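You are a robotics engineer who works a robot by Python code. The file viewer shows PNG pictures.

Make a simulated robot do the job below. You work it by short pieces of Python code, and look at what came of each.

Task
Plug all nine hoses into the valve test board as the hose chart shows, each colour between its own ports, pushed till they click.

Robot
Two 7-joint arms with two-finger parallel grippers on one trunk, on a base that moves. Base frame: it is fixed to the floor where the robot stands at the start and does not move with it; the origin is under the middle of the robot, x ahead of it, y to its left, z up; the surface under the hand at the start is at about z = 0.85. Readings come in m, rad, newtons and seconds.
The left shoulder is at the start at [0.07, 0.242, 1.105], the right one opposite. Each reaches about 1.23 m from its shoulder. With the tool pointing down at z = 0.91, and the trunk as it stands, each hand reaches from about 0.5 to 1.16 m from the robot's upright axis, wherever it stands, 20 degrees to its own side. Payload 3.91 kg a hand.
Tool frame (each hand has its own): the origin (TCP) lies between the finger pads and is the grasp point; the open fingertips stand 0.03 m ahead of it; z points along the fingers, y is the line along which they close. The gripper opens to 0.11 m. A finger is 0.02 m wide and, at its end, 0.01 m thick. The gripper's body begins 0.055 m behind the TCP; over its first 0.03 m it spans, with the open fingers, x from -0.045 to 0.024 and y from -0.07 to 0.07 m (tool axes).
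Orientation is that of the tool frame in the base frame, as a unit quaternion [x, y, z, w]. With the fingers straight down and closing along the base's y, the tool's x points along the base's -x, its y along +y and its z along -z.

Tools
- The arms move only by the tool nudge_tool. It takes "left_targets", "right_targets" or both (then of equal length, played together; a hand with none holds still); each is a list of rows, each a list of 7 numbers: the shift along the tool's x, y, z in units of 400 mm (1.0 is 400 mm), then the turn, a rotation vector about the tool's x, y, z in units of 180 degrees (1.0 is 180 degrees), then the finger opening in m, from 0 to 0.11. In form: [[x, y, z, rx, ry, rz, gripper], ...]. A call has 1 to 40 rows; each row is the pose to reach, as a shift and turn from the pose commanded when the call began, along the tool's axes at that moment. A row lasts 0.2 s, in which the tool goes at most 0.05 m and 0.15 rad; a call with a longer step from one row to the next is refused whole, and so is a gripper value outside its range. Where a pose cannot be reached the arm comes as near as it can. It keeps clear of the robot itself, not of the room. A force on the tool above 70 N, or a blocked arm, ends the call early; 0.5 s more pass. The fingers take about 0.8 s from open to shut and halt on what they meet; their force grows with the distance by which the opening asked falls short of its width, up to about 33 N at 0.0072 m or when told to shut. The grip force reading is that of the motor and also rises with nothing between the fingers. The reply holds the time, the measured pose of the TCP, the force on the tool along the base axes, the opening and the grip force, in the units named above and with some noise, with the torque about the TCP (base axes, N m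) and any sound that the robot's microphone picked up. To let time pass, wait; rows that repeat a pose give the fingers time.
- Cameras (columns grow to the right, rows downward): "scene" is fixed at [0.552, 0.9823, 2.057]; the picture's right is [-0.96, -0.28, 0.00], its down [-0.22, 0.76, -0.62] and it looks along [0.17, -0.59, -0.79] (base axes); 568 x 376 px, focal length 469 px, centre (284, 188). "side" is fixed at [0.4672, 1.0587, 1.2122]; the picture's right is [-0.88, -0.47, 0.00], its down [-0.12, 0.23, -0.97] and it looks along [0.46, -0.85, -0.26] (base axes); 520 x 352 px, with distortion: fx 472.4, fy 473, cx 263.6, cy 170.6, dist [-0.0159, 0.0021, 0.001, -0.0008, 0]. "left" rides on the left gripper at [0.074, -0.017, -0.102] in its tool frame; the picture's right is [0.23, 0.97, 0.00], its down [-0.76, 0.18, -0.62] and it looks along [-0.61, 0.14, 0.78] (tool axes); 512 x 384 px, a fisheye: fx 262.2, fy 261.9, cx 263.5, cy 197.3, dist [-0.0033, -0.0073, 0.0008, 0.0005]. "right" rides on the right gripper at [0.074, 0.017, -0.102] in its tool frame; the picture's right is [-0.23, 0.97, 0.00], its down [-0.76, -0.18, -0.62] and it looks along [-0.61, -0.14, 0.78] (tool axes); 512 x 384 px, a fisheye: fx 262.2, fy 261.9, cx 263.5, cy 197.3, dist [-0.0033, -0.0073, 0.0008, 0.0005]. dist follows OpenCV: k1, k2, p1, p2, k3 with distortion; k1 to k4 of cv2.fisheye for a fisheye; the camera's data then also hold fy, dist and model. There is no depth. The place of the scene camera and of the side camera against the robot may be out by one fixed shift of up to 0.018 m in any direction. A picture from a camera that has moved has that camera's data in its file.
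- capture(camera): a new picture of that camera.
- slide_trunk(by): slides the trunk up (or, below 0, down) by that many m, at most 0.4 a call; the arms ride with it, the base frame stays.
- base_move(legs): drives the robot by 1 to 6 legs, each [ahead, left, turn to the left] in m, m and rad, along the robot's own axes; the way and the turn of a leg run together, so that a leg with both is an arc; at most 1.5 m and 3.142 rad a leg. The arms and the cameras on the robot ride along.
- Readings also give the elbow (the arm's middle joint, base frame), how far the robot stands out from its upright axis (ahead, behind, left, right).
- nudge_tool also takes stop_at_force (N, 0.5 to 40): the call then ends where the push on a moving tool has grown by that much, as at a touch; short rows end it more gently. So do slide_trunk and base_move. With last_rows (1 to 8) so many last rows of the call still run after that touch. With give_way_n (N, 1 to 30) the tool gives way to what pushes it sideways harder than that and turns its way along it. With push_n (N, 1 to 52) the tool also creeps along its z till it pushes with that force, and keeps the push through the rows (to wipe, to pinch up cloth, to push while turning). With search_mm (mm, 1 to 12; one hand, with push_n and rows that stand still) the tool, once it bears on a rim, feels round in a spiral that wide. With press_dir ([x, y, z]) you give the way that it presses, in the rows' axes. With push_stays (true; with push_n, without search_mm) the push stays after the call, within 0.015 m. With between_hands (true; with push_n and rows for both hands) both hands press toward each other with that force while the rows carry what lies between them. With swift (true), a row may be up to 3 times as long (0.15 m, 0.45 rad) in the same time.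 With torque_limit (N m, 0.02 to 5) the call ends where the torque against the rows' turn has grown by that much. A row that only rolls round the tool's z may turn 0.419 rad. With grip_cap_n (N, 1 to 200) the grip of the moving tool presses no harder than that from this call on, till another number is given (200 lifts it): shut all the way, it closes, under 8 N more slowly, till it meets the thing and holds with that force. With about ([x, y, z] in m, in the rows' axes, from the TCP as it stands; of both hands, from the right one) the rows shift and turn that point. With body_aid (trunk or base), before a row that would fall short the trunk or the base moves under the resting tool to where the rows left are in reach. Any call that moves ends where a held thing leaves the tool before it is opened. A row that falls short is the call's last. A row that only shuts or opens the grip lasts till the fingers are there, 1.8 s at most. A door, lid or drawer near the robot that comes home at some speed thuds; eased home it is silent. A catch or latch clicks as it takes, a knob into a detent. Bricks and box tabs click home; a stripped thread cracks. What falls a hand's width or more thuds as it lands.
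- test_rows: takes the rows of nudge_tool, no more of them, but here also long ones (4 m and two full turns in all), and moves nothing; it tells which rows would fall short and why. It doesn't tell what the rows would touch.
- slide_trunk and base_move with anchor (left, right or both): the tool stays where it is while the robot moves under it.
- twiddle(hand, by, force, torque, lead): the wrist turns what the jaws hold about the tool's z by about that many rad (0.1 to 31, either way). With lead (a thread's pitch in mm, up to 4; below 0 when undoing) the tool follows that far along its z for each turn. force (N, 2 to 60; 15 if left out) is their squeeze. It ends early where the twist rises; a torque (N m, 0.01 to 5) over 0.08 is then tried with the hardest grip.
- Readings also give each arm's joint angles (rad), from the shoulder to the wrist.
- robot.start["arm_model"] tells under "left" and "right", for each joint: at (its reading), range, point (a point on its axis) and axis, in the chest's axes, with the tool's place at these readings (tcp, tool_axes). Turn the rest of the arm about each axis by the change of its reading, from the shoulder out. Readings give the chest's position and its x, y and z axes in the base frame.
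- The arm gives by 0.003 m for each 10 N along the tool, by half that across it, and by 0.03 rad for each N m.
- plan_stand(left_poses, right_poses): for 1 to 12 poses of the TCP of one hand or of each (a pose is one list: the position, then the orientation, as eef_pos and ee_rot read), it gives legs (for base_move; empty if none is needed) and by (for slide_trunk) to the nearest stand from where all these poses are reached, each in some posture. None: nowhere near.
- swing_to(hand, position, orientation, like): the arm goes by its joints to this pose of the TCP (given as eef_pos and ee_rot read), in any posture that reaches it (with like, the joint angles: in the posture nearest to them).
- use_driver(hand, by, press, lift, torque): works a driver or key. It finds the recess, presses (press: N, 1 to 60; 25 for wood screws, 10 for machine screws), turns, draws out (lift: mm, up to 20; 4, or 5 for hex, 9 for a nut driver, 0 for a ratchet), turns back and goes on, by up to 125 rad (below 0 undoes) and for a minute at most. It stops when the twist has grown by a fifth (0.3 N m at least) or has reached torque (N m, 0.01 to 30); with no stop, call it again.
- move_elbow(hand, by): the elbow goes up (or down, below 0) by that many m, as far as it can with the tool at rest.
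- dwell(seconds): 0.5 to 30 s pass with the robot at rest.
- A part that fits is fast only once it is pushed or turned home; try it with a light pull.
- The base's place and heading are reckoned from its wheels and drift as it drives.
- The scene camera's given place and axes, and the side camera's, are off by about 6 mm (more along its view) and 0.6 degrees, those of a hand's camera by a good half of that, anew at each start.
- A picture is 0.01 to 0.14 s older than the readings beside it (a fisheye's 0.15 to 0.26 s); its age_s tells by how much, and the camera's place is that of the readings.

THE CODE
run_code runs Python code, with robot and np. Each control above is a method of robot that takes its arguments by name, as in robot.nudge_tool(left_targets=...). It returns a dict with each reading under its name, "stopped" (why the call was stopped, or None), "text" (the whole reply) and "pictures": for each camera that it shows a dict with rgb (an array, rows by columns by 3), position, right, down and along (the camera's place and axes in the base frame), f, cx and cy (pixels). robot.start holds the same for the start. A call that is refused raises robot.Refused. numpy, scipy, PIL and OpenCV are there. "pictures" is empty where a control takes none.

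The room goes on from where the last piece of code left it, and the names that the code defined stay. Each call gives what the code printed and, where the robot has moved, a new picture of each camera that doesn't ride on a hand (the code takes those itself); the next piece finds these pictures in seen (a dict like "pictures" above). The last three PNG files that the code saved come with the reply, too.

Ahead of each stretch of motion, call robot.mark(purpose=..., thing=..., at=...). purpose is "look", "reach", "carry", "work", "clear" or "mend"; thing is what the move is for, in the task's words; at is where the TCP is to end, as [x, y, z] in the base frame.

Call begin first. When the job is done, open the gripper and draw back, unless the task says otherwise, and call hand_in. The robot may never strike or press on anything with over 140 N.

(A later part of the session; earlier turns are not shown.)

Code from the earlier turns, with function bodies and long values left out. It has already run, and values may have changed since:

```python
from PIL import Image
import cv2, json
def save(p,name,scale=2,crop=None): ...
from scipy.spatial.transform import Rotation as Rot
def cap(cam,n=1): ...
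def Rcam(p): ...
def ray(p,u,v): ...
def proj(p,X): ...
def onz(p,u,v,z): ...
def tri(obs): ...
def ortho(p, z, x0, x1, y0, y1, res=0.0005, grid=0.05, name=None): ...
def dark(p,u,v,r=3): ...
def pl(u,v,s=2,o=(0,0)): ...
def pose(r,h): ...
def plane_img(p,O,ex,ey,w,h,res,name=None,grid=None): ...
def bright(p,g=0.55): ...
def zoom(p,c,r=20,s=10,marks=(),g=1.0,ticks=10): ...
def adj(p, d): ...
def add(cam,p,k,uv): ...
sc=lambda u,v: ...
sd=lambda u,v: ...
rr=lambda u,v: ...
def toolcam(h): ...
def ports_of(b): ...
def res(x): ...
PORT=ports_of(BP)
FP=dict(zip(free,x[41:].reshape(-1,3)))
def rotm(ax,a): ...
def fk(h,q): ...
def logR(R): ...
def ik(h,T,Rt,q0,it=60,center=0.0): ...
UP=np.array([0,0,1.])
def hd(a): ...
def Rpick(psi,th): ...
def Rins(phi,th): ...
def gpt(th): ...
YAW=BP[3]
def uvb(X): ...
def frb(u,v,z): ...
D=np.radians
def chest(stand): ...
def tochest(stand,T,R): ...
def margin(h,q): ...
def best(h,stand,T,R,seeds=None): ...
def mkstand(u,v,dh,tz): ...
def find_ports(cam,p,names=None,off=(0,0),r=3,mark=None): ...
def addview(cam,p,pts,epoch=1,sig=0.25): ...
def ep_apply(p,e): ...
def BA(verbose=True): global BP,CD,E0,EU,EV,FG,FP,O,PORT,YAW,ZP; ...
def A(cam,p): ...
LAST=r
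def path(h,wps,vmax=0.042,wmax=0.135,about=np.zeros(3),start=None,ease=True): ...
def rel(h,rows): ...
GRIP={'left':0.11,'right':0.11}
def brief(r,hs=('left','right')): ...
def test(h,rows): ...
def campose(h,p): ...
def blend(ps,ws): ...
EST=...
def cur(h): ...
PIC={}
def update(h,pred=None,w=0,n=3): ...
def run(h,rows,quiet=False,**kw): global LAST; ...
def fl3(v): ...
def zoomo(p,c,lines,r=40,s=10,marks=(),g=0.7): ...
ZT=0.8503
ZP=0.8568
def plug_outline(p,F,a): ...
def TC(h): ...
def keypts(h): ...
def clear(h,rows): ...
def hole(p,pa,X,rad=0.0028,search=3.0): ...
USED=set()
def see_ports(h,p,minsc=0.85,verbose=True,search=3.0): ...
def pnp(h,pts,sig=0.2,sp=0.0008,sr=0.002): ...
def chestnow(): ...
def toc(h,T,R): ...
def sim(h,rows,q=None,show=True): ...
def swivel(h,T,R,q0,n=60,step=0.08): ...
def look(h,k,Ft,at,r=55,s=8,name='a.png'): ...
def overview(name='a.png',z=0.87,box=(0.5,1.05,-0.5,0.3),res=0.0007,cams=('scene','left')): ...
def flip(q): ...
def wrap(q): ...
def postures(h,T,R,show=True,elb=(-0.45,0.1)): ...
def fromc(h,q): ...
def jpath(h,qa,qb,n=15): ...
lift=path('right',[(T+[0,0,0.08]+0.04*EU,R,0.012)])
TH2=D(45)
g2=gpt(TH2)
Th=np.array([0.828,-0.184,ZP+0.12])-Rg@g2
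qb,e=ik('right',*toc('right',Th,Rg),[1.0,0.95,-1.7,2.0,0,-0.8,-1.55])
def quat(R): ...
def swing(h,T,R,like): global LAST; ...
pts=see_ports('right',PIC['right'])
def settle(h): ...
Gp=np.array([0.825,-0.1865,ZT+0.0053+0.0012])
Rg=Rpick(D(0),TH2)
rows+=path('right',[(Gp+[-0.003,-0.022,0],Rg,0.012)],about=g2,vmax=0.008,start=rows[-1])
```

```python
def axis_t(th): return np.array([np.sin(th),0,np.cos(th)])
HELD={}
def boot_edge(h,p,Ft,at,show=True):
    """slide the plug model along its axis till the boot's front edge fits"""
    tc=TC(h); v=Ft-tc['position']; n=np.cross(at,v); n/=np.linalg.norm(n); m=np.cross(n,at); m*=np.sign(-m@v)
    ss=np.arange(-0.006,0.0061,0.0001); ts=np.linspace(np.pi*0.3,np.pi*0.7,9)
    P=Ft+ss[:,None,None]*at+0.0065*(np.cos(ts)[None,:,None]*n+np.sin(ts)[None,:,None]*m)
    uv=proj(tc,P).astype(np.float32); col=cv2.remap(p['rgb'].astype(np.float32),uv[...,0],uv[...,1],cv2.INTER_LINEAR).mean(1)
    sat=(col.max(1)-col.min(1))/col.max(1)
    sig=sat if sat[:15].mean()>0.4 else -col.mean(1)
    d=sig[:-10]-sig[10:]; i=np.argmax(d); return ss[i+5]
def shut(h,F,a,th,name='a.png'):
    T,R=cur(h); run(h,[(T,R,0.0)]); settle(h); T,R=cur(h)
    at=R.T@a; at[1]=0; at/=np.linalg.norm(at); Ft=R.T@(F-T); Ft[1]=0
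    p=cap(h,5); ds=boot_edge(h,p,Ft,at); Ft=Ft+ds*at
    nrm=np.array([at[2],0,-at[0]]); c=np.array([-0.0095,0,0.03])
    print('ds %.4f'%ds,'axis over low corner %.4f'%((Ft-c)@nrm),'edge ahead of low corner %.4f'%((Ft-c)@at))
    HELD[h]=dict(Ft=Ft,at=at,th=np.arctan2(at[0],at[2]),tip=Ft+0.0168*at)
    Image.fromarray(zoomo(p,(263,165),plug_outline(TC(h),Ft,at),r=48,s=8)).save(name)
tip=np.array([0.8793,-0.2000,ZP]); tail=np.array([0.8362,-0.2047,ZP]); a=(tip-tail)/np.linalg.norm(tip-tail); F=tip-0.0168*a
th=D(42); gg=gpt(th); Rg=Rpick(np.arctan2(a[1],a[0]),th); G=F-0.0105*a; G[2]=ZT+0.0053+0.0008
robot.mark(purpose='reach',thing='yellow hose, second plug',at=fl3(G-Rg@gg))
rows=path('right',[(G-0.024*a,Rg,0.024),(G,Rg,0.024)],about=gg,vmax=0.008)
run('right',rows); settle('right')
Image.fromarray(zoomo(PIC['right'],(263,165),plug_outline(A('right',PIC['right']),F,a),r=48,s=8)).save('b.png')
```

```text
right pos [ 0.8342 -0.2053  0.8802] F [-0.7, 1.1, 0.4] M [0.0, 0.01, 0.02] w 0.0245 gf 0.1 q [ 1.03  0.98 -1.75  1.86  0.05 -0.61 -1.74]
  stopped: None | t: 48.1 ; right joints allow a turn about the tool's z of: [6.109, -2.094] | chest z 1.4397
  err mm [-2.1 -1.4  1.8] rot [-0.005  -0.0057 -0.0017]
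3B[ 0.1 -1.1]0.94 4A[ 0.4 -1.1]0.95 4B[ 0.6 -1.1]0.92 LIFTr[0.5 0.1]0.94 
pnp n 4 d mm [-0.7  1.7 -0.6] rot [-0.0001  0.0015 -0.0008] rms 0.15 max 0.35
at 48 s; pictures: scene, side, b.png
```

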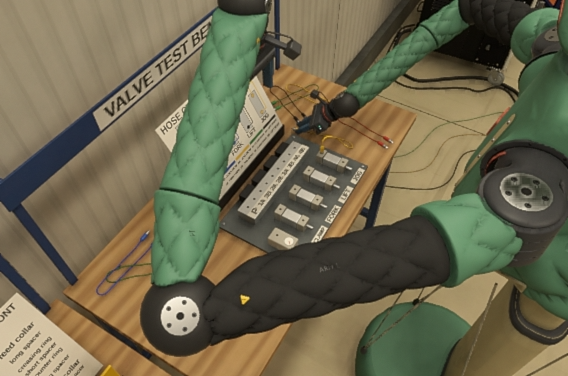

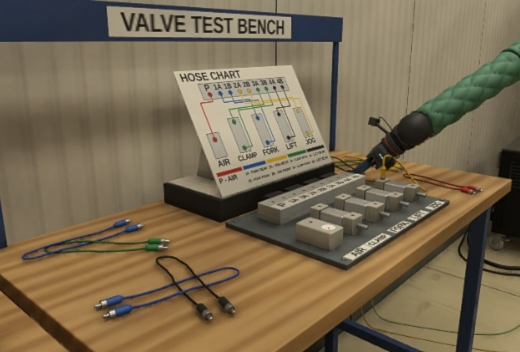

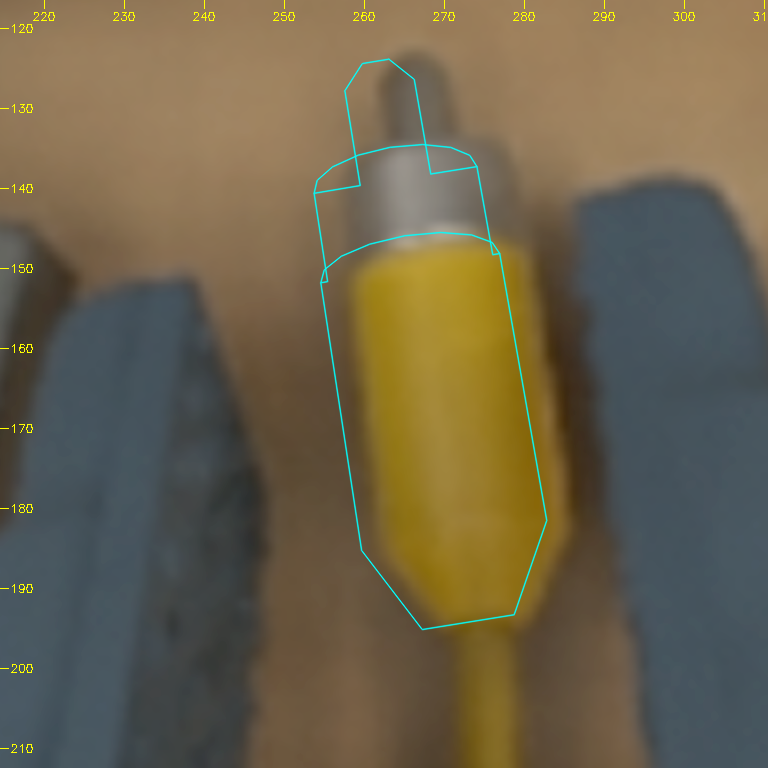

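```python
def shut(h,F,a,T=None,R=None,name='a.png'):
    if T is None: T,R=cur(h); rows=[]
    else: rows=[(T,R,GRIP[h])]
    run(h,rows+[(T,R,0.0)]+([(T,R,0.0)] if rows else [])); settle(h); T,R=cur(h)
    at=R.T@a; at[1]=0; at/=np.linalg.norm(at); Ft=R.T@(F-T); Ft[1]=0
    p=cap(h,5); ds=boot_edge(h,p,Ft,at); Ft=Ft+ds*at
    nrm=np.array([at[2],0,-at[0]]); c=np.array([-0.0095,0,0.03])
    print('ds %.4f'%ds,'axis over low corner %.4f'%((Ft-c)@nrm),'edge ahead of low corner %.4f'%((Ft-c)@at))
    HELD[h]=dict(Ft=Ft,at=at,th=np.arctan2(at[0],at[2]),tip=Ft+0.0168*at)
    Image.fromarray(zoomo(p,(263,165),plug_outline(TC(h),Ft,at),r=48,s=8)).save(name)
shut('right',F,a,G+[0,-0.0015,0]-Rg@gg,Rg)
def plan_carry(h,k,lean,lift=0.06,via=None,zvia=1.0,mid=None,hover=0.008,turn=None):
    H=HELD[h]; T,R=cur(h); Ri=Rins(YAW+D(lean),H['th']); X=PORT[k]; p0=T+R@H['tip']
    # pitch down and yaw about the vertical, together
    a0=R@H['at']; psi0=np.arctan2(a0[1],a0[0]); dyaw=wrap(YAW+D(lean)-np.pi-psi0)
    if turn is not None and np.sign(dyaw)!=turn: dyaw-=np.sign(dyaw)*2*np.pi
    def Rs(sp,sy): return rotm(UP,dyaw*sy)@rotm(np.cross(UP,hd(psi0)),np.pi/2*sp)@Rpick(psi0,H['th'])
    p1=p0+[0,0,lift]; p3=X+[0,0,0.05]; wps=[(p1,Rs(0.1,0.0),0)]
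    pm=(p1+p3)/2 if via is None else frb(via[0],via[1],0); pm[2]=zvia
    wps+=[((p1+pm)/2*[1,1,0]+[0,0,p1[2]*0.3+zvia*0.7],Rs(0.4,0.22),0),(pm,Rs(0.7,0.5),0),((p3+pm)/2*[1,1,0]+[0,0,p3[2]*0.4+zvia*0.6],Rs(0.92,0.8),0),(p3,Ri,0),(X+[0,0,hover],Ri,0)]
    rows=path(h,wps,about=H['tip']); print('yaw',np.degrees(dyaw))
    full=rows+[(X+[0,0,z]-Ri@H['tip'],Ri,0) for z in (0,-0.008,-0.017)]
    sim(h,full); clear(h,rows); t=test(h,full); return rows,Ri,'every row' in t
rows,Ri,ok=plan_carry('right','2A',20,via=(0.12,-0.04),turn=-1)
rows,Ri,ok=plan_carry('right','2A',20,via=(0.12,-0.04),turn=1)
```

```text
right pos [ 0.8381 -0.2072  0.8793] F [0.2, -1.1, 0.9] M [0.02, 0.0, 0.01] w 0.0116 gf 33.0 q [ 1.04  0.98 -1.76  1.84  0.06 -0.58 -1.75]
  stopped: None | t: 49.2 ; right joints allow a turn about the tool's z of: [6.109, -2.094] | chest z 1.4397
  err mm [ 1.9 -1.6  0.5] rot [ 0.0059 -0.0022  0.0075]
3B[-0.2 -0.4]0.94 4A[-0.3 -0.1]0.95 4B[-0.6  0.1]0.93 LIFTr[-0.1 -0.3]0.93 
pnp n 4 d mm [ 0.1 -0.4 -0.2] rot [0.0006 0.0008 0.0013] rms 0.14 max 0.31
ds -0.0016 axis over low corner 0.0060 edge ahead of low corner 0.0084
yaw -180.3752027703234
sim end [ 0.76  0.55 -1.39  1.93  0.2  -1.17  1.11] min margin 0.45 j4 row 24 maxerr 0.0002
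clear body/fingers/chart [0.0547 0.0181 0.0637] [ 0 29  4] 30
33 rows: right hand would fall short: row 29, 30, 31, 32, 33 (row 29: joint 3, 7 at its end (1 is at the shoulder); short by 0.005 m and 0.942 rad; another posture of the arm reaches the last pose; with body_aid the robot looks for a place from which the rows are in reach)
yaw 179.6247972296766
sim end [ 1.68  0.29 -2.57  1.71 -0.86 -0.22 -3.  ] min margin 0.00 j3 row 8 maxerr 0.2478
clear body/fingers/chart [0.0546 0.0181 0.0776] [ 0 29 29] 30
33 rows: right hand would fall short: row 9, 10, 11, 12, 13, 14, 15, 16, 17, 18, 19, 20, 21, 22, 23, 24, 25, 26, 27, 28, 29, 30, 31, 32, 33 (row 9: joint 7 at its end (1 is at the shoulder); short by 0.011 m and 0.105 rad; another posture of the arm reaches the last pose; with body_aid the robot looks for a place from which the rows are in reach)
at 49 s; pictures: scene, side, a.png
```

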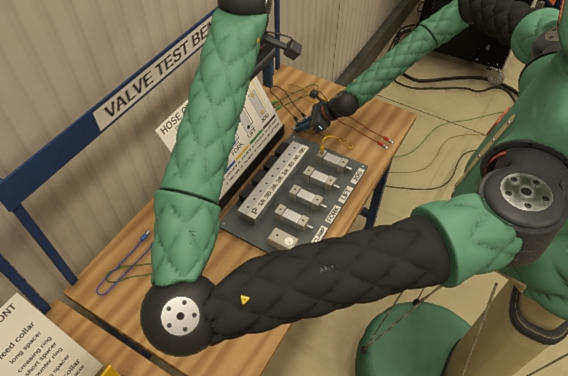

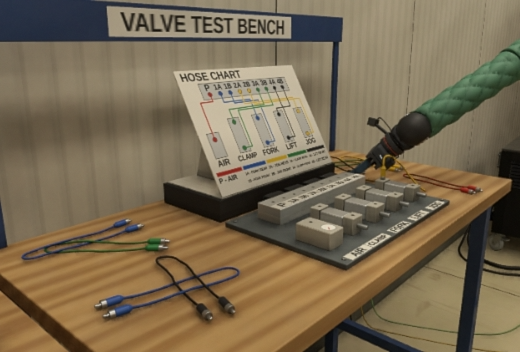

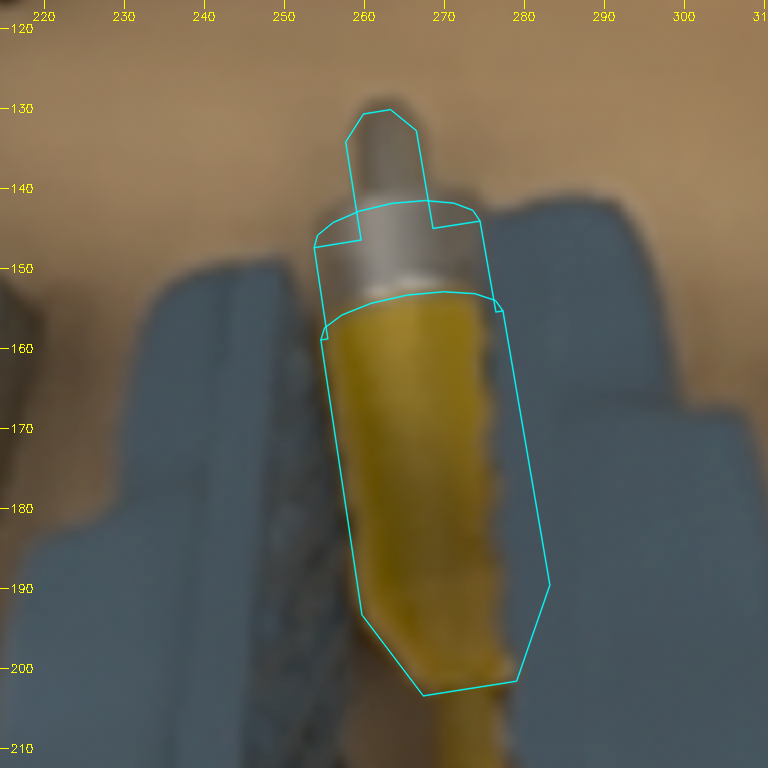

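```python
def rel(h,rows):
    T0,R0_=cur(h); out=[]; prev=np.zeros(3)
    for T,R,g_ in rows:
        r=logR(R0_.T@R); n=np.linalg.norm(r)
        if n>1e-6:
            r2=r*(1-2*np.pi/n)
            if np.linalg.norm(r2-prev)<np.linalg.norm(r-prev): r=r2
        prev=r; out.append([float(v) for v in np.r_[R0_.T@(T-T0)/0.4,r/np.pi,g_]])
    return out
LT=0.0173
def plug_outline(p,F,a):
    v=F-p['position']; n=np.cross(a,v); n/=np.linalg.norm(n)
    prof=[(-0.0255,0.0032),(-0.0195,0.0065),(0,0.0065),(0,0.0062),(0.0076,0.0062),(0.0076,0.0026),(LT-0.002,0.0026),(LT,0.001)]
    pts=[F+s*a+r*n for s,r in prof]+[F+s*a-r*n for s,r in prof[::-1]]
    m=np.cross(n,a); m*=np.sign(-m@v)
    arc=lambda s,r:[F+s*a+r*(np.cos(t)*n+np.sin(t)*m) for t in np.linspace(0,np.pi,9)]
    return [proj(p,np.array(pts+pts[:1])),proj(p,np.array(arc(0,0.0065))),proj(p,np.array(arc(0.0076,0.0062)))]
H=HELD['right']; H['tip']=H['Ft']+LT*H['at']
def look(h,k,r=55,s=8,name='a.png',keep=True,full='r.png'):
    H=HELD[h]; pts=see_ports(h,PIC[h]); X=PORT[k]; tc=TC(h)
    T,R=cur(h)
    if (T+R@H['tip']-X)[2]<0.003: pts.pop(k,None)
    if len(pts)>=2: T,R=pnp(h,pts)
    if keep: EST[h]=(T,R)
    print('tip mm',np.round((T+R@H['tip']-X)*1e3,1))
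    Image.fromarray(zoomo(PIC[h],(262,150),plug_outline(tc,H['Ft'],H['at']),r=r,s=s,marks=[proj(tc,(X-T)@R)])).save(name)
    if full: save(PIC[h],full,1.5)
    return T,R
rows,Ri,ok=plan_carry('right','2A',20,via=(0.12,-0.04),turn=-1)
if ok:
    robot.mark(purpose='carry',thing='yellow hose to port 2A',at=fl3(PORT['2A']-Ri@H['tip']))
    run('right',rows); look('right','2A'); overview('b.png',z=0.9,box=(0.58,0.98,-0.3,0.33),res=0.0006)
```

```text
yaw -180.3752027703234
sim end [ 0.77  0.55 -1.39  1.93  0.2  -1.17  1.11] min margin 0.45 j4 row 24 maxerr 0.0002
clear body/fingers/chart [0.0547 0.0186 0.0639] [ 0 29  4] 30
33 rows: every row is in reach
right pos [0.8537 0.0911 0.9473] F [0.1, -0.4, 0.0] M [0.01, 0.01, 0.0] w 0.0115 gf 33.0 q [ 0.74  0.56 -1.32  1.97  0.22 -1.21  1.05]
  stopped: None | t: 56.4 ; right joints allow a turn about the tool's z of: [2.967, -5.236] | chest z 1.4398
  err mm [ 1.2 -3.  -1.1] rot [-0.0007  0.0018  0.0053]
P[-1.7  0.8]0.95 1A[-2.1  1. ]0.96 1B[-1.9  1.1]0.92 2A[-1.9  1.5]0.91 2B[-1.6  1.3]0.92 3A[-1.   1.4]0.94 3B[-1.   1.3]0.95 4A[-0.8  1.4]0.95 CLAMPr[-2.1  1.1]0.88 
pnp n 9 d mm [-0.6  1.1 -0.3] rot [0.0009 0.0001 0.0016] rms 0.13 max 0.37
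tip mm [ 0.4 -1.8  6.5]
at 56 s; pictures: scene, side, a.png, r.png, b.png
```

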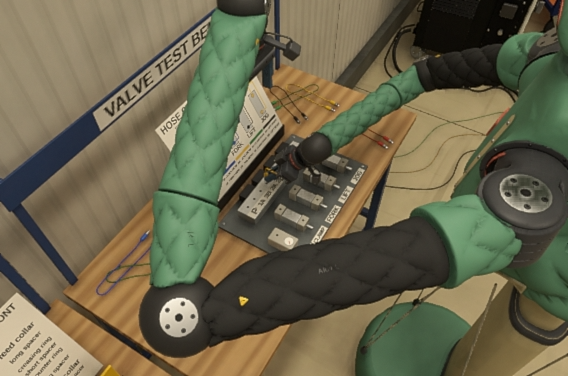

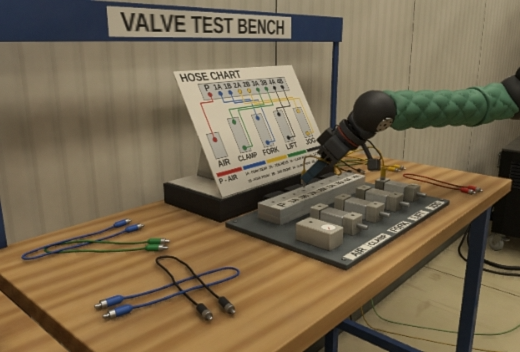

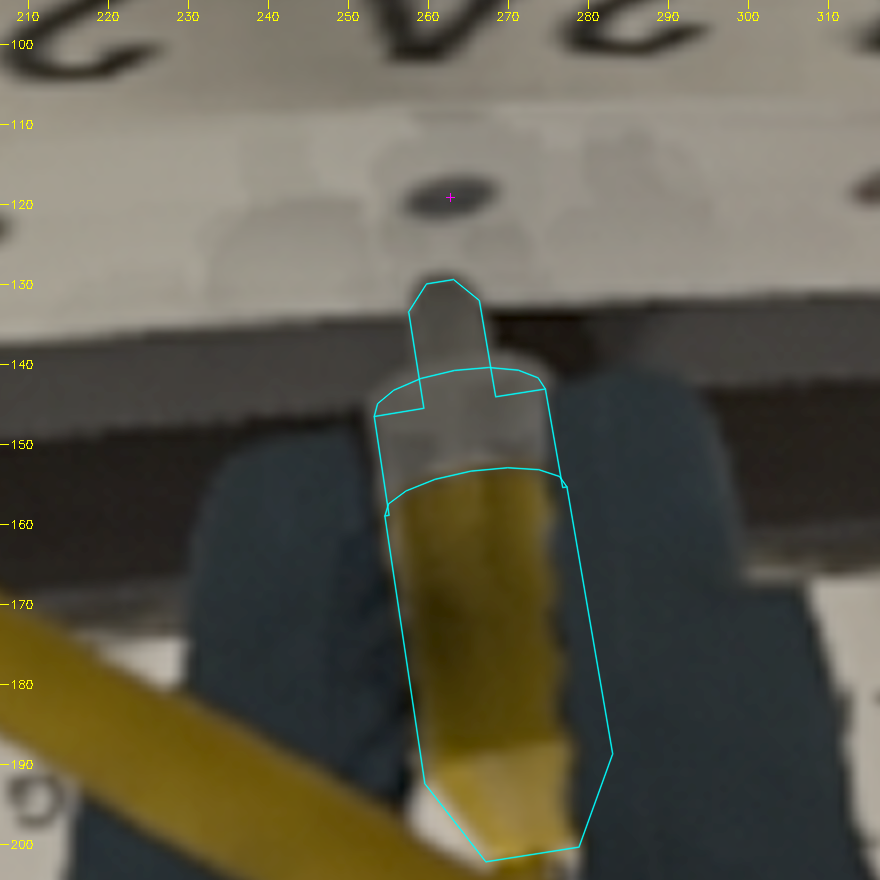

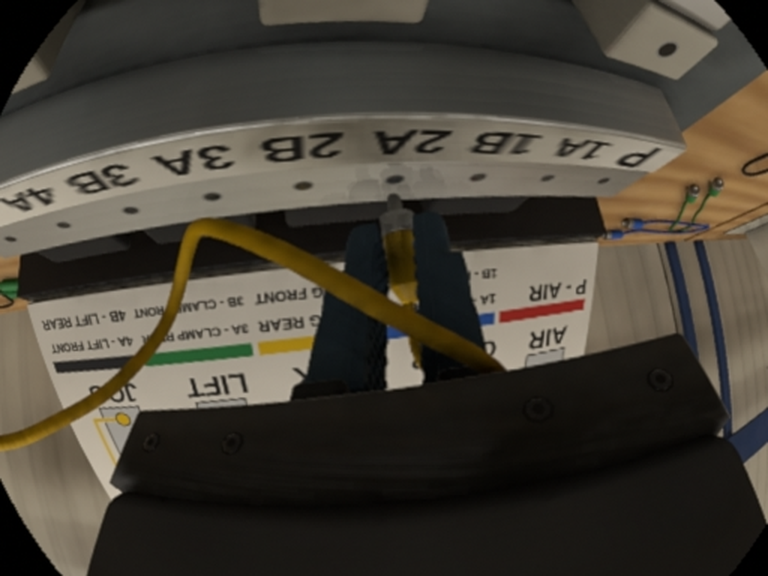

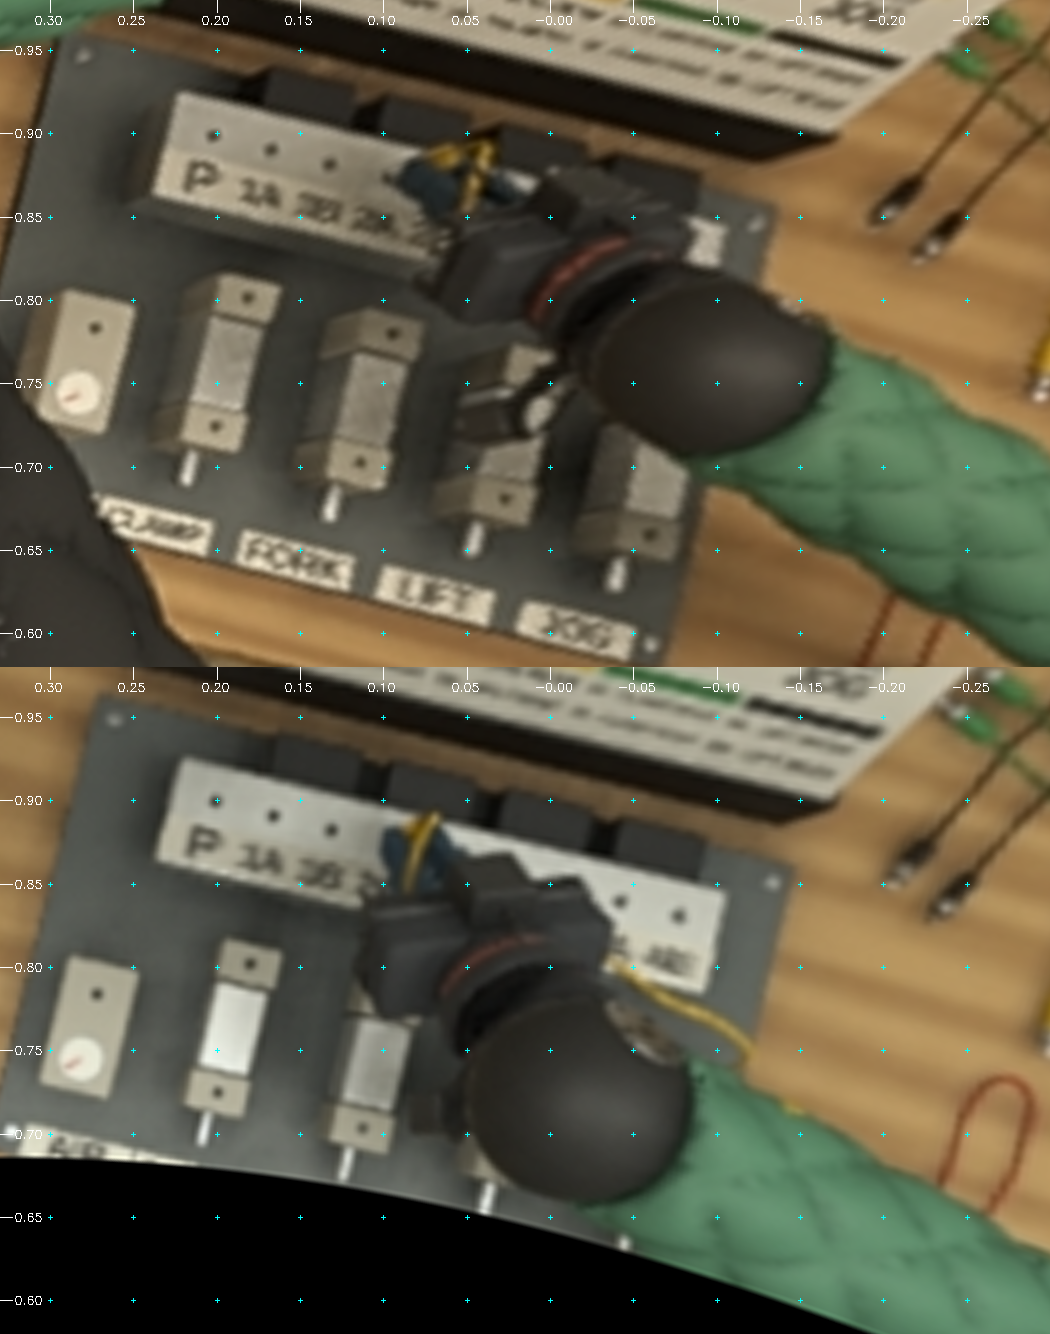

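```python
def enter(h,k,Ri,off=np.zeros(3),depth=-0.0038):
    H=HELD[h]; X=PORT[k]+off; T,R=cur(h); z0=(T+R@H['tip']-X)[2]
    zs=[z for z in (0.012,0.008,0.005) if z<z0-0.0015]+[0.003,0.0015,0,-0.0013,-0.0026,depth]
    run(h,[(X+[0,0,z]-Ri@H['tip'],Ri,0) for z in zs],stop_at_force=7)
    F=np.array(LAST[h+'_ft_force']); ok=not LAST['stopped'] and F[2]<5.5
    look(h,k,full=None); return ok
def press(h,k,Ri,off=np.zeros(3),bottom=-0.0158):
    H=HELD[h]; X=PORT[k]+off; T,R=cur(h)
    # keep the hand where the hole has centred it
    F=np.array(LAST[h+'_ft_force']); p=T+R@H['tip']; p[:2]+=np.clip(F[:2]/6000,-0.001,0.001)*0; Xp=np.array([p[0],p[1],X[2]]); sh=np.r_[np.clip(F[:2]/5000,-0.001,0.001),0]
    zs=np.linspace(p[2]-X[2],bottom,8)[1:]
    run(h,[(Xp+sh+[0,0,z]-Ri@H['tip'],Ri,0) for z in zs],stop_at_force=28)
    snap='snap' in LAST['text'] or 'click' in LAST['text']; st_=LAST['stopped']
    look(h,k,full=None)
    if not st_: EST[h]=(Xp+sh+[0,0,bottom]-Ri@H['tip'],Ri)
    H['Xp']=Xp+sh; return snap
def pull(h,k,Ri):
    H=HELD[h]; Xp=H['Xp']
    run(h,[(Xp+[0,0,z]-Ri@H['tip'],Ri,0) for z in (-0.011,-0.008,-0.0068,-0.0068)])
    F=np.array(LAST[h+'_ft_force']); look(h,k,full=None); EST[h]=(Xp+[0,0,-0.0068]-Ri@H['tip'],Ri)
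    return F[2]<-2.5
def plug_in(h,k,Ri,thing):
    robot.mark(purpose='work',thing=thing,at=fl3(PORT[k]-[0,0,0.009]-Ri@HELD[h]['tip']))
    if not enter(h,k,Ri): print('NOT IN HOLE'); return False
    if not press(h,k,Ri): print('NO SNAP'); return False
    if not pull(h,k,Ri): print('PULL WEAK'); return False
    USED.add(k); print('HOLDS',k); return True
ok=plug_in('right','2A',Ri,'yellow hose into port 2A')
```

```text
right pos [0.8534 0.0946 0.9384] F [-1.1, 0.5, 2.9] M [0.01, -0.01, 0.01] w 0.0115 gf 32.5 q [ 0.73  0.55 -1.32  1.96  0.2  -1.21  1.06]
  stopped: None | t: 58.2 ; right joints allow a turn about the tool's z of: [2.967, -5.236] | chest z 1.4405
  err mm [0.6 0.2 2.5] rot [-0.0026  0.0012 -0.0034]
P[-0.9 -2.2]0.97 1A[-0.9 -2.6]0.95 1B[-0.6 -2.8]0.95 2B[-0.2 -3. ]0.93 3A[ 0.6 -3.1]0.91 3B[ 0.5 -3. ]0.95 4A[ 0.8 -2.6]0.96 CLAMPr[-2.5 -3.6]0.87 
pnp n 8 d mm [-0.2 -0.   2. ] rot [ 0.0006  0.001  -0.0005] rms 0.11 max 0.22
tip mm [-0.1 -0.  -1. ]
right pos [0.8521 0.0948 0.93  ] F [-1.0, -2.3, 20.6] M [0.02, -0.38, 0.0] w 0.0115 gf 33.0 q [ 0.72  0.55 -1.32  1.95  0.18 -1.19  1.07]
  stopped: None | t: 59.8 ; right joints allow a turn about the tool's z of: [2.967, -5.236] ; heard: snap | chest z 1.44
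  err mm [0.4 0.4 5.9] rot [-0.0005 -0.0169 -0.0032]
P[ 0.1 -0.1]0.97 1A[ 0.2 -0.2]0.94 1B[ 0.1 -0.2]0.96 3A[ 1.3 -0.5]0.96 3B[ 1.3 -0.7]0.95 4A[ 1.5 -0.6]0.97 CLAMPr[-1.1 -0.4]0.89 
pnp n 7 d mm [-0.7 -0.2  0.5] rot [-0.0006  0.0027 -0.0022] rms 0.08 max 0.14
tip mm [ 0.   0.1 -9.1]
right pos [0.8521 0.0952 0.931 ] F [-4.6, 1.1, 1.1] M [0.09, 0.12, 0.06] w 0.0115 gf 33.0 q [ 0.73  0.55 -1.33  1.95  0.2  -1.2   1.06]
  stopped: None | t: 60.9 ; right joints allow a turn about the tool's z of: [2.967, -5.236] | chest z 1.44
  err mm [-0.   0.8 -2.1] rot [-0.0019  0.0029 -0.0027]
P[1.3 1.9]0.95 1A[1.4 1.9]0.97 1B[1.1 2.2]0.95 3A[0.1 2.2]0.95 3B[0.  2.3]0.96 4A[-0.3  2.3]0.95 CLAMPr[2.7 2.4]0.87 
pnp n 7 d mm [ 0.5 -0.3 -1.6] rot [-0.      0.0008 -0.0009] rms 0.08 max 0.14
tip mm [ 0.1 -0.  -9.2]
PULL WEAK
at 61 s; pictures: scene, side, a.png
```

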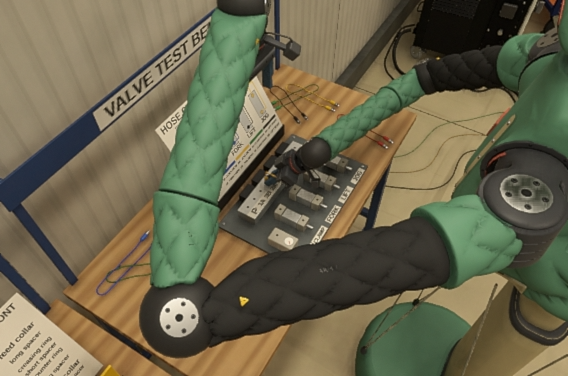

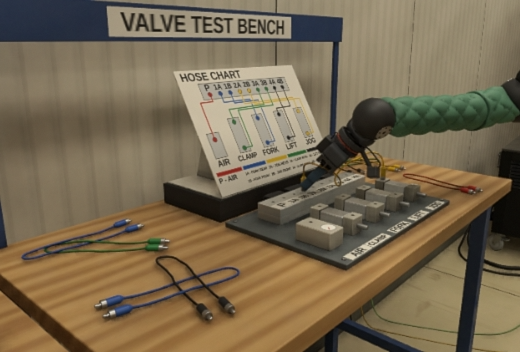

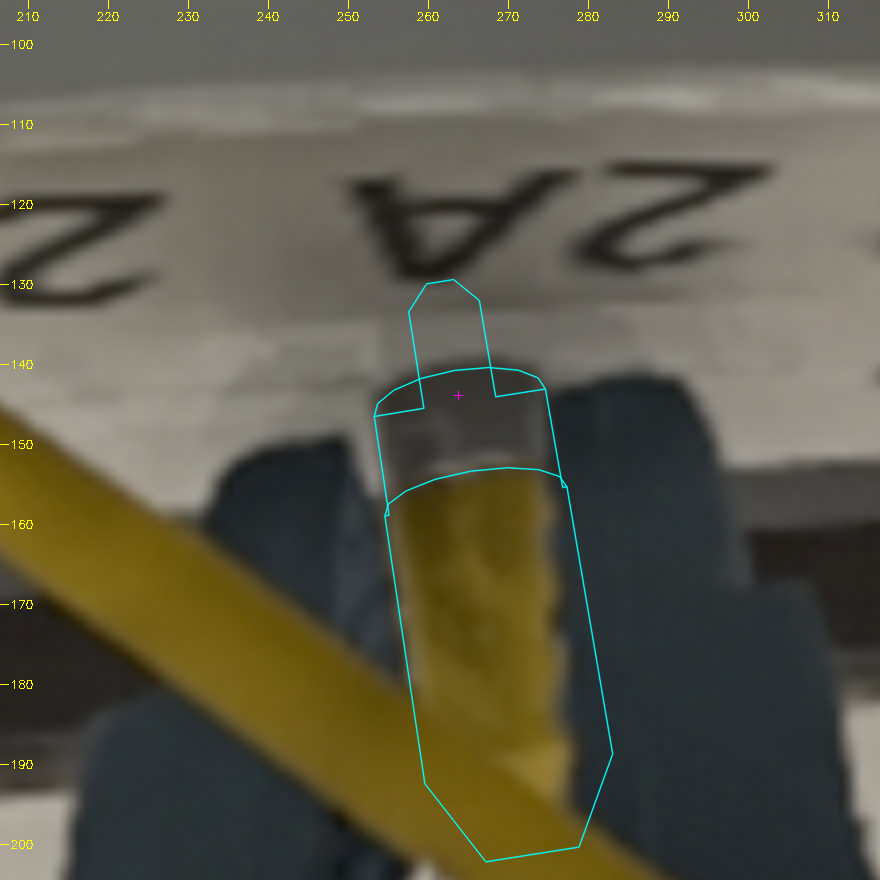

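```python
def pull(h,k,Ri):
    F=np.array(LAST[h+'_ft_force']); T,R=cur(h); dz=max(F[2],0)/2500+0.002
    fr=[0.5,0.85,1,1] if dz>0.004 else [0.6,1,1]
    run(h,[(T+[0,0,dz*f],R,0) for f in fr])
    F=np.array(LAST[h+'_ft_force']); T,R=look(h,k,full=None); z=(T+R@HELD[h]['tip']-PORT[k])[2]
    return F[2]<-2.5 and z<-0.0075
def release(h,k,thing,back=0.07,w=0.02,extra=()):
    T,R=cur(h); T0=T+[0,0,-0.001]
    robot.mark(purpose='clear',thing=thing,at=fl3(T0-back*R[:,2]))
    rows=[(T0,R,w),(T0,R,w)]+path(h,[(T0-back*R[:,2],R,w)]+list(extra),start=(T0,R,w),vmax=0.03)
    run(h,rows,stop_at_force=None) if False else run(h,rows)
    settle(h)
ok=pull('right','2A',Ri); print(ok)
if ok:
    USED.add('2A'); release('right','2A','yellow hose at port 2A',back=0.09); save(PIC['right'],'r.png',1.5); overview('b.png',z=0.9,box=(0.58,0.98,-0.3,0.33),res=0.0006)
```

```text
right pos [0.8521 0.0952 0.931 ] F [-2.7, 1.0, -5.0] M [0.01, 0.2, 0.01] w 0.0115 gf 32.5 q [ 0.73  0.55 -1.33  1.95  0.2  -1.2   1.06]
  stopped: None | t: 61.6 ; right joints allow a turn about the tool's z of: [2.967, -5.236] | chest z 1.44
  err mm [ 0.1  0.9 -4.5] rot [-0.0042  0.0068 -0.0027]
P[ 1.  -0.5]0.96 1A[ 1.1 -0.5]0.96 1B[ 1.4 -0.5]0.95 3A[ 0.8 -0.1]0.94 3B[0.4 0.3]0.95 4A[0.  0.4]0.95 CLAMPr[ 2.1 -0.5]0.88 
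pnp n 7 d mm [ 0.5 -0.9 -0.2] rot [ 0.0027 -0.0019  0.0003] rms 0.08 max 0.17
tip mm [ 0.  -0.1 -9.1]
True
right pos [0.7926 0.0893 0.9973] F [0.6, -0.3, -0.6] M [0.01, -0.01, -0.04] w 0.0197 gf 0.1 q [ 0.73  0.61 -1.31  2.15  0.22 -1.34  1.09]
  stopped: None | t: 64.8 ; right joints allow a turn about the tool's z of: [2.967, -5.236] | chest z 1.4401
  err mm [0.5 1.4 0.5] rot [-0.0021 -0.0053 -0.0022]
P[-1.6 -0.5]0.97 1A[-1.8 -0.5]0.95 1B[-2.1 -0.3]0.96 2B[-2.3 -0.2]0.97 3A[-2.3  0. ]0.96 3B[-2.5  0.1]0.96 4A[-2.3  0.3]0.97 4B[-2.2  0.5]0.97 CLAMPr[-1.9 -0.9]0.94 FORKr[-2.8 -0.4]0.89 LIFTr[-3.2  0.2]0.91 AIR[-0.9 -0.8]0.97 
pnp n 12 d mm [ 0.8  1.4 -0.1] rot [ 0.002  -0.0022  0.0025] rms 0.08 max 0.18
at 65 s; pictures: scene, side, a.png, r.png, b.png
```

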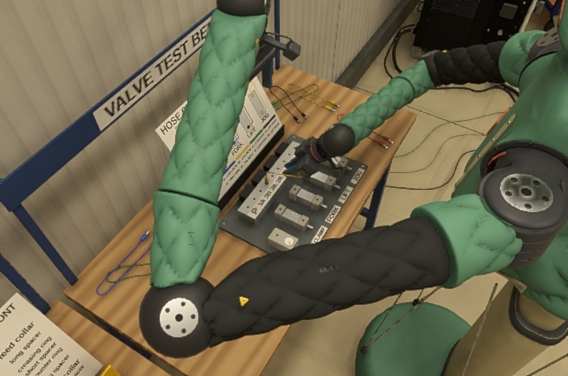

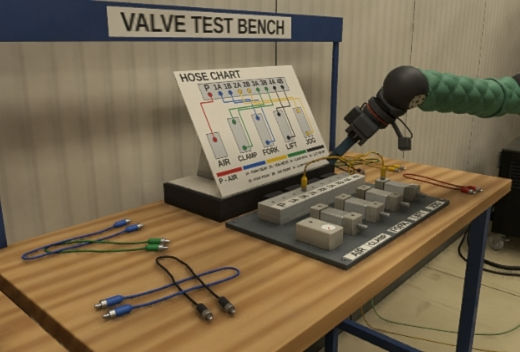

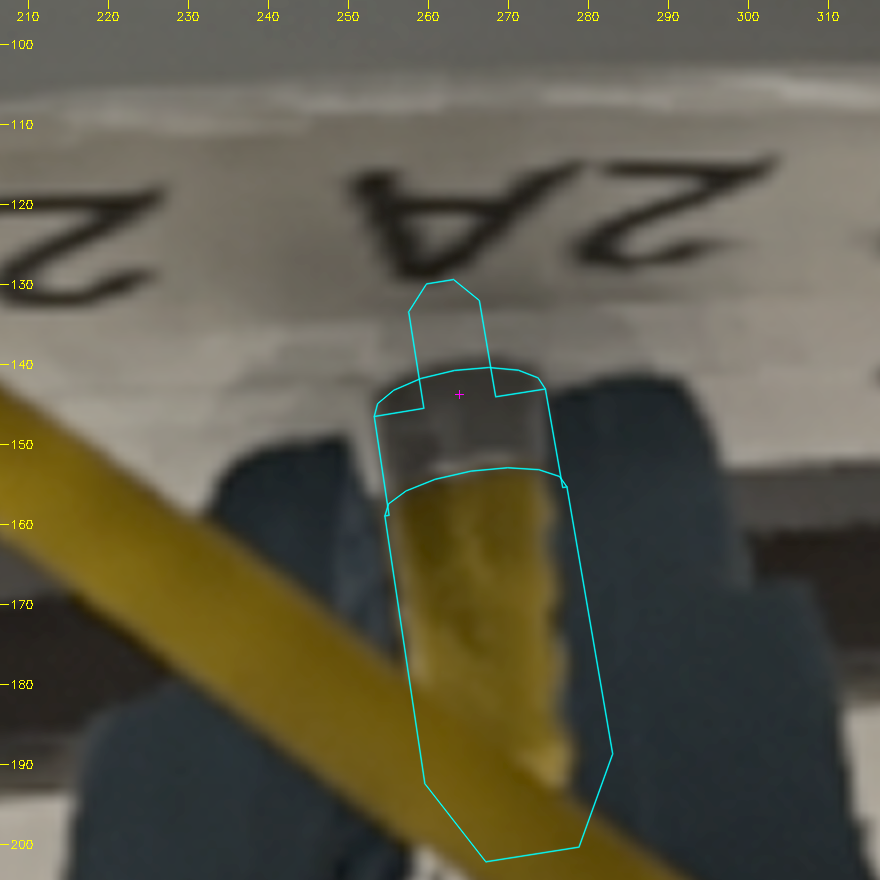

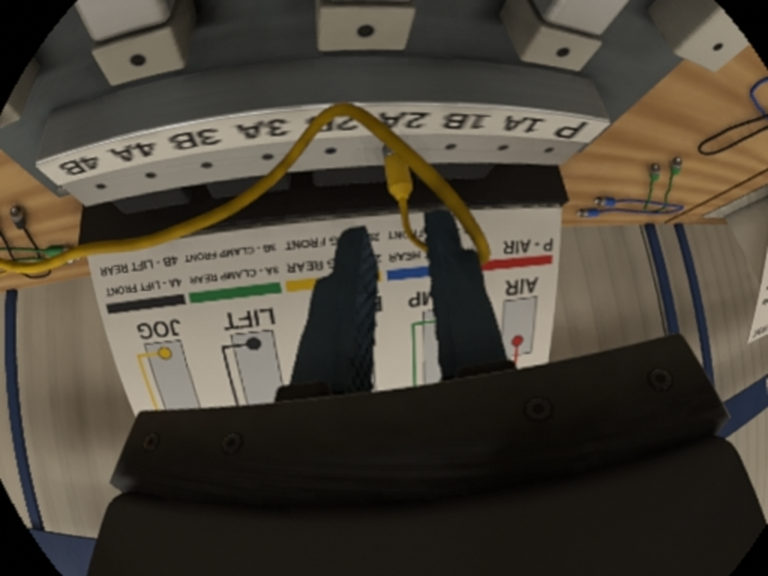

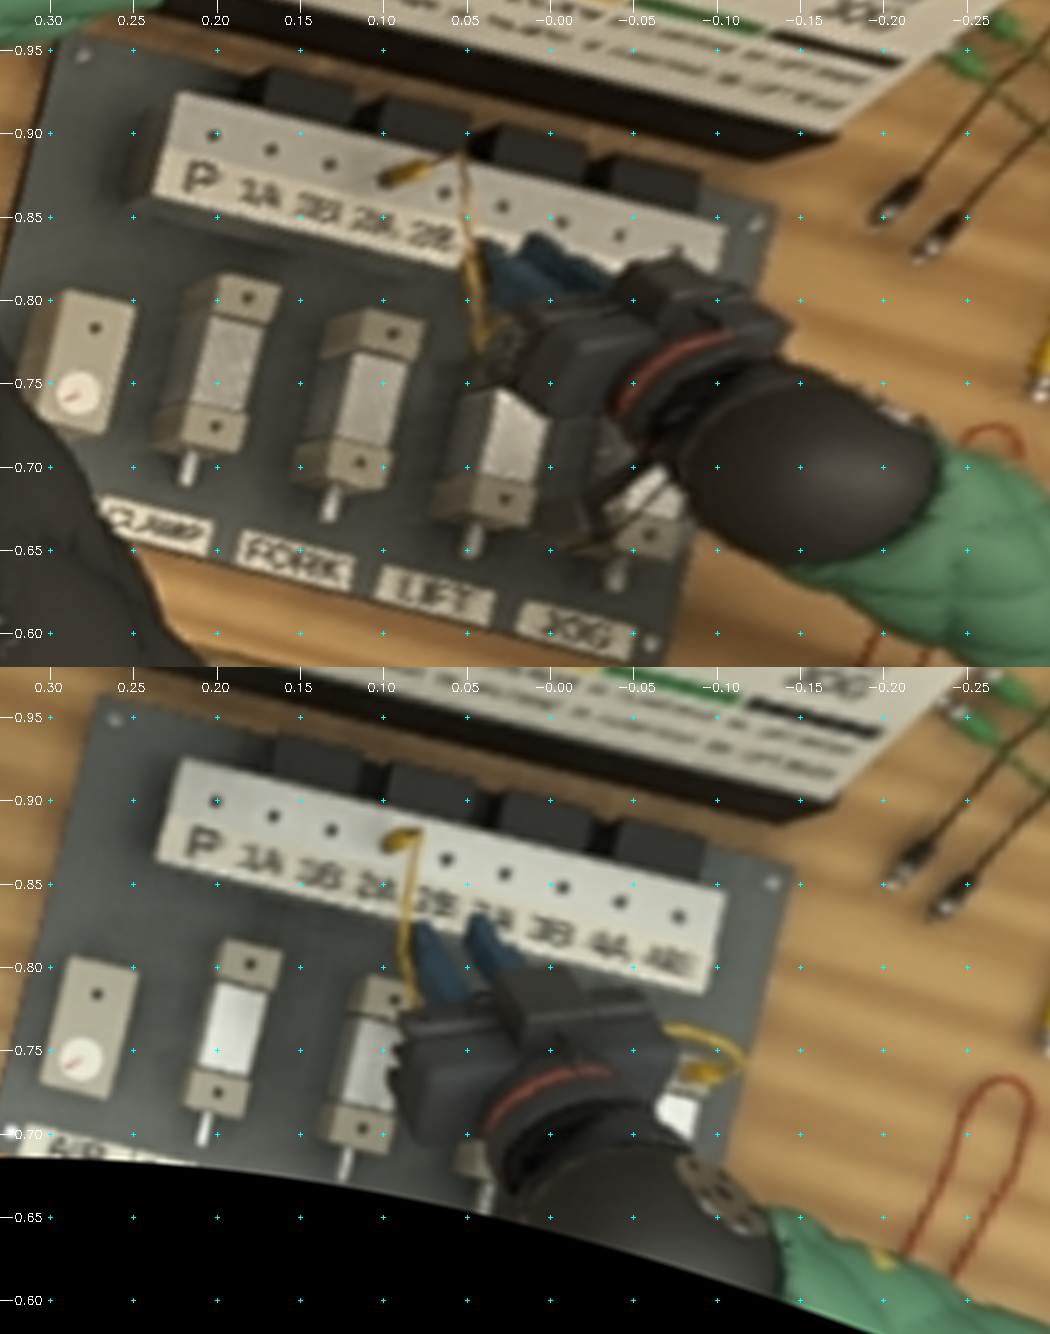

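```python
def Rpp(psi,beta): 
    # beta: how far the fingers point below the horizontal (over 90 deg: leaning back), psi: heading
    return Rpick(psi,beta)
def getpp(R):
    y=R[:,1]; d=np.cross(UP,y); d/=np.linalg.norm(d); psi=np.arctan2(d[1],d[0])
    if Rpick(psi,0.5)[:,1]@y<0: psi+=np.pi; d=-d
    return psi,np.arctan2(-R[2,2],R[:,2]@d)
def travel(h,pts,psi1,beta1,grip,about,turn=None,prof=None,grip0=None,vmax=0.042):
    """pts: way points of 'about'; heading and pitch change on the way (prof: share of the turn at each point)"""
    T,R=cur(h); psi0,b0_=getpp(R); dp=wrap(psi1-psi0)
    if turn is not None and np.sign(dp)!=turn: dp-=np.sign(dp)*2*np.pi
    P=[T+R@about]+[np.array(p,float) for p in pts]; n=len(pts)
    if prof is None: prof=[0.05]+list(np.linspace(0.05,1,n-1)[1:])+[1] if n>2 else [1]*n
    prof=[0]+list(prof); wps=[]; g0=GRIP[h]
    for i in range(n):
        a0,a1=np.broadcast_to(prof[i],2),np.broadcast_to(prof[i+1],2); m=max(1,int(np.ceil(max(abs(dp*(a1[0]-a0[0])),abs((beta1-b0_)*(a1[1]-a0[1])))/0.8)))
        for j in range(1,m+1):
            s=a0+(a1-a0)*j/m; wps.append((P[i]+(P[i+1]-P[i])*j/m,Rpick(psi0+dp*s[0],b0_+(beta1-b0_)*s[1]),g0+(grip-g0)*s[1] if grip else 0))
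    rows=path(h,wps,about=about,vmax=vmax); print('yaw %.0f pitch %.0f'%(np.degrees(dp),np.degrees(beta1-b0_))); return rows
def check(h,rows,tail=()):
    full=list(rows)+list(tail); Q,M,E=sim(h,full); clear(h,rows); return 'every row' in test(h,full)
def hover_plan(h,C,head,th,via,w=0.02,hov=0.025,turn=None,prof=None,side=0.006):
    gg=gpt(th); C=np.array([C[0],C[1],ZP]); Rg=Rpick(D(head),th)
    C=C+side*Rg[:,1]*(1 if h=='right' else -1)*0
    rows=travel(h,list(via)+[C+[0,0,hov+0.05],C+[0,0,hov]],D(head),th,w,gg,turn,prof)
    ok=check(h,rows,[(C-Rg@gg,Rg,w)]); return rows,ok,C-Rg@gg
th=D(40); T,R=cur('right'); p0=T+R@gpt(th)
rows,ok,at_=hover_plan('right',FP['K2a'],135,th,[p0+[-0.01,0,0.06],frb(0.2,-0.06,1.04)])
if ok:
    robot.mark(purpose='reach',thing='black hose plug',at=fl3(at_)); run('right',rows); settle('right')
    C=FP['K2a']; ortho(A('right',PIC['right']),ZP,C[0]-0.05,C[0]+0.05,C[1]-0.05,C[1]+0.05,res=0.000125,grid=0.01,name='a.png')
    overview('b.png',z=0.9,box=(0.58,0.98,-0.3,0.33),res=0.0006)
```

```text
yaw -51 pitch -92
sim end [ 0.86  0.52 -0.96  0.9   1.6  -1.95  0.84] min margin 0.00 j6 row 15 maxerr 0.0002
clear body/fingers/chart [0.0542 0.0264 0.1155] [17 17 11] 18
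19 rows: every row is in reach
right pos [ 0.8857 -0.2705  0.906 ] F [-0.2, 0.3, 0.5] M [0.03, 0.04, -0.01] w 0.0197 gf 0.1 q [ 0.95  0.6  -1.18  0.98  1.8  -1.87  0.89]
  stopped: None | t: 69.4 ; right joints allow a turn about the tool's z of: [2.094, -3.84] | chest z 1.441
  err mm [-1.9 -2.   2.3] rot [ 0.0001 -0.0012 -0.0015]
at 69 s; pictures: scene, side, a.png, b.png
```

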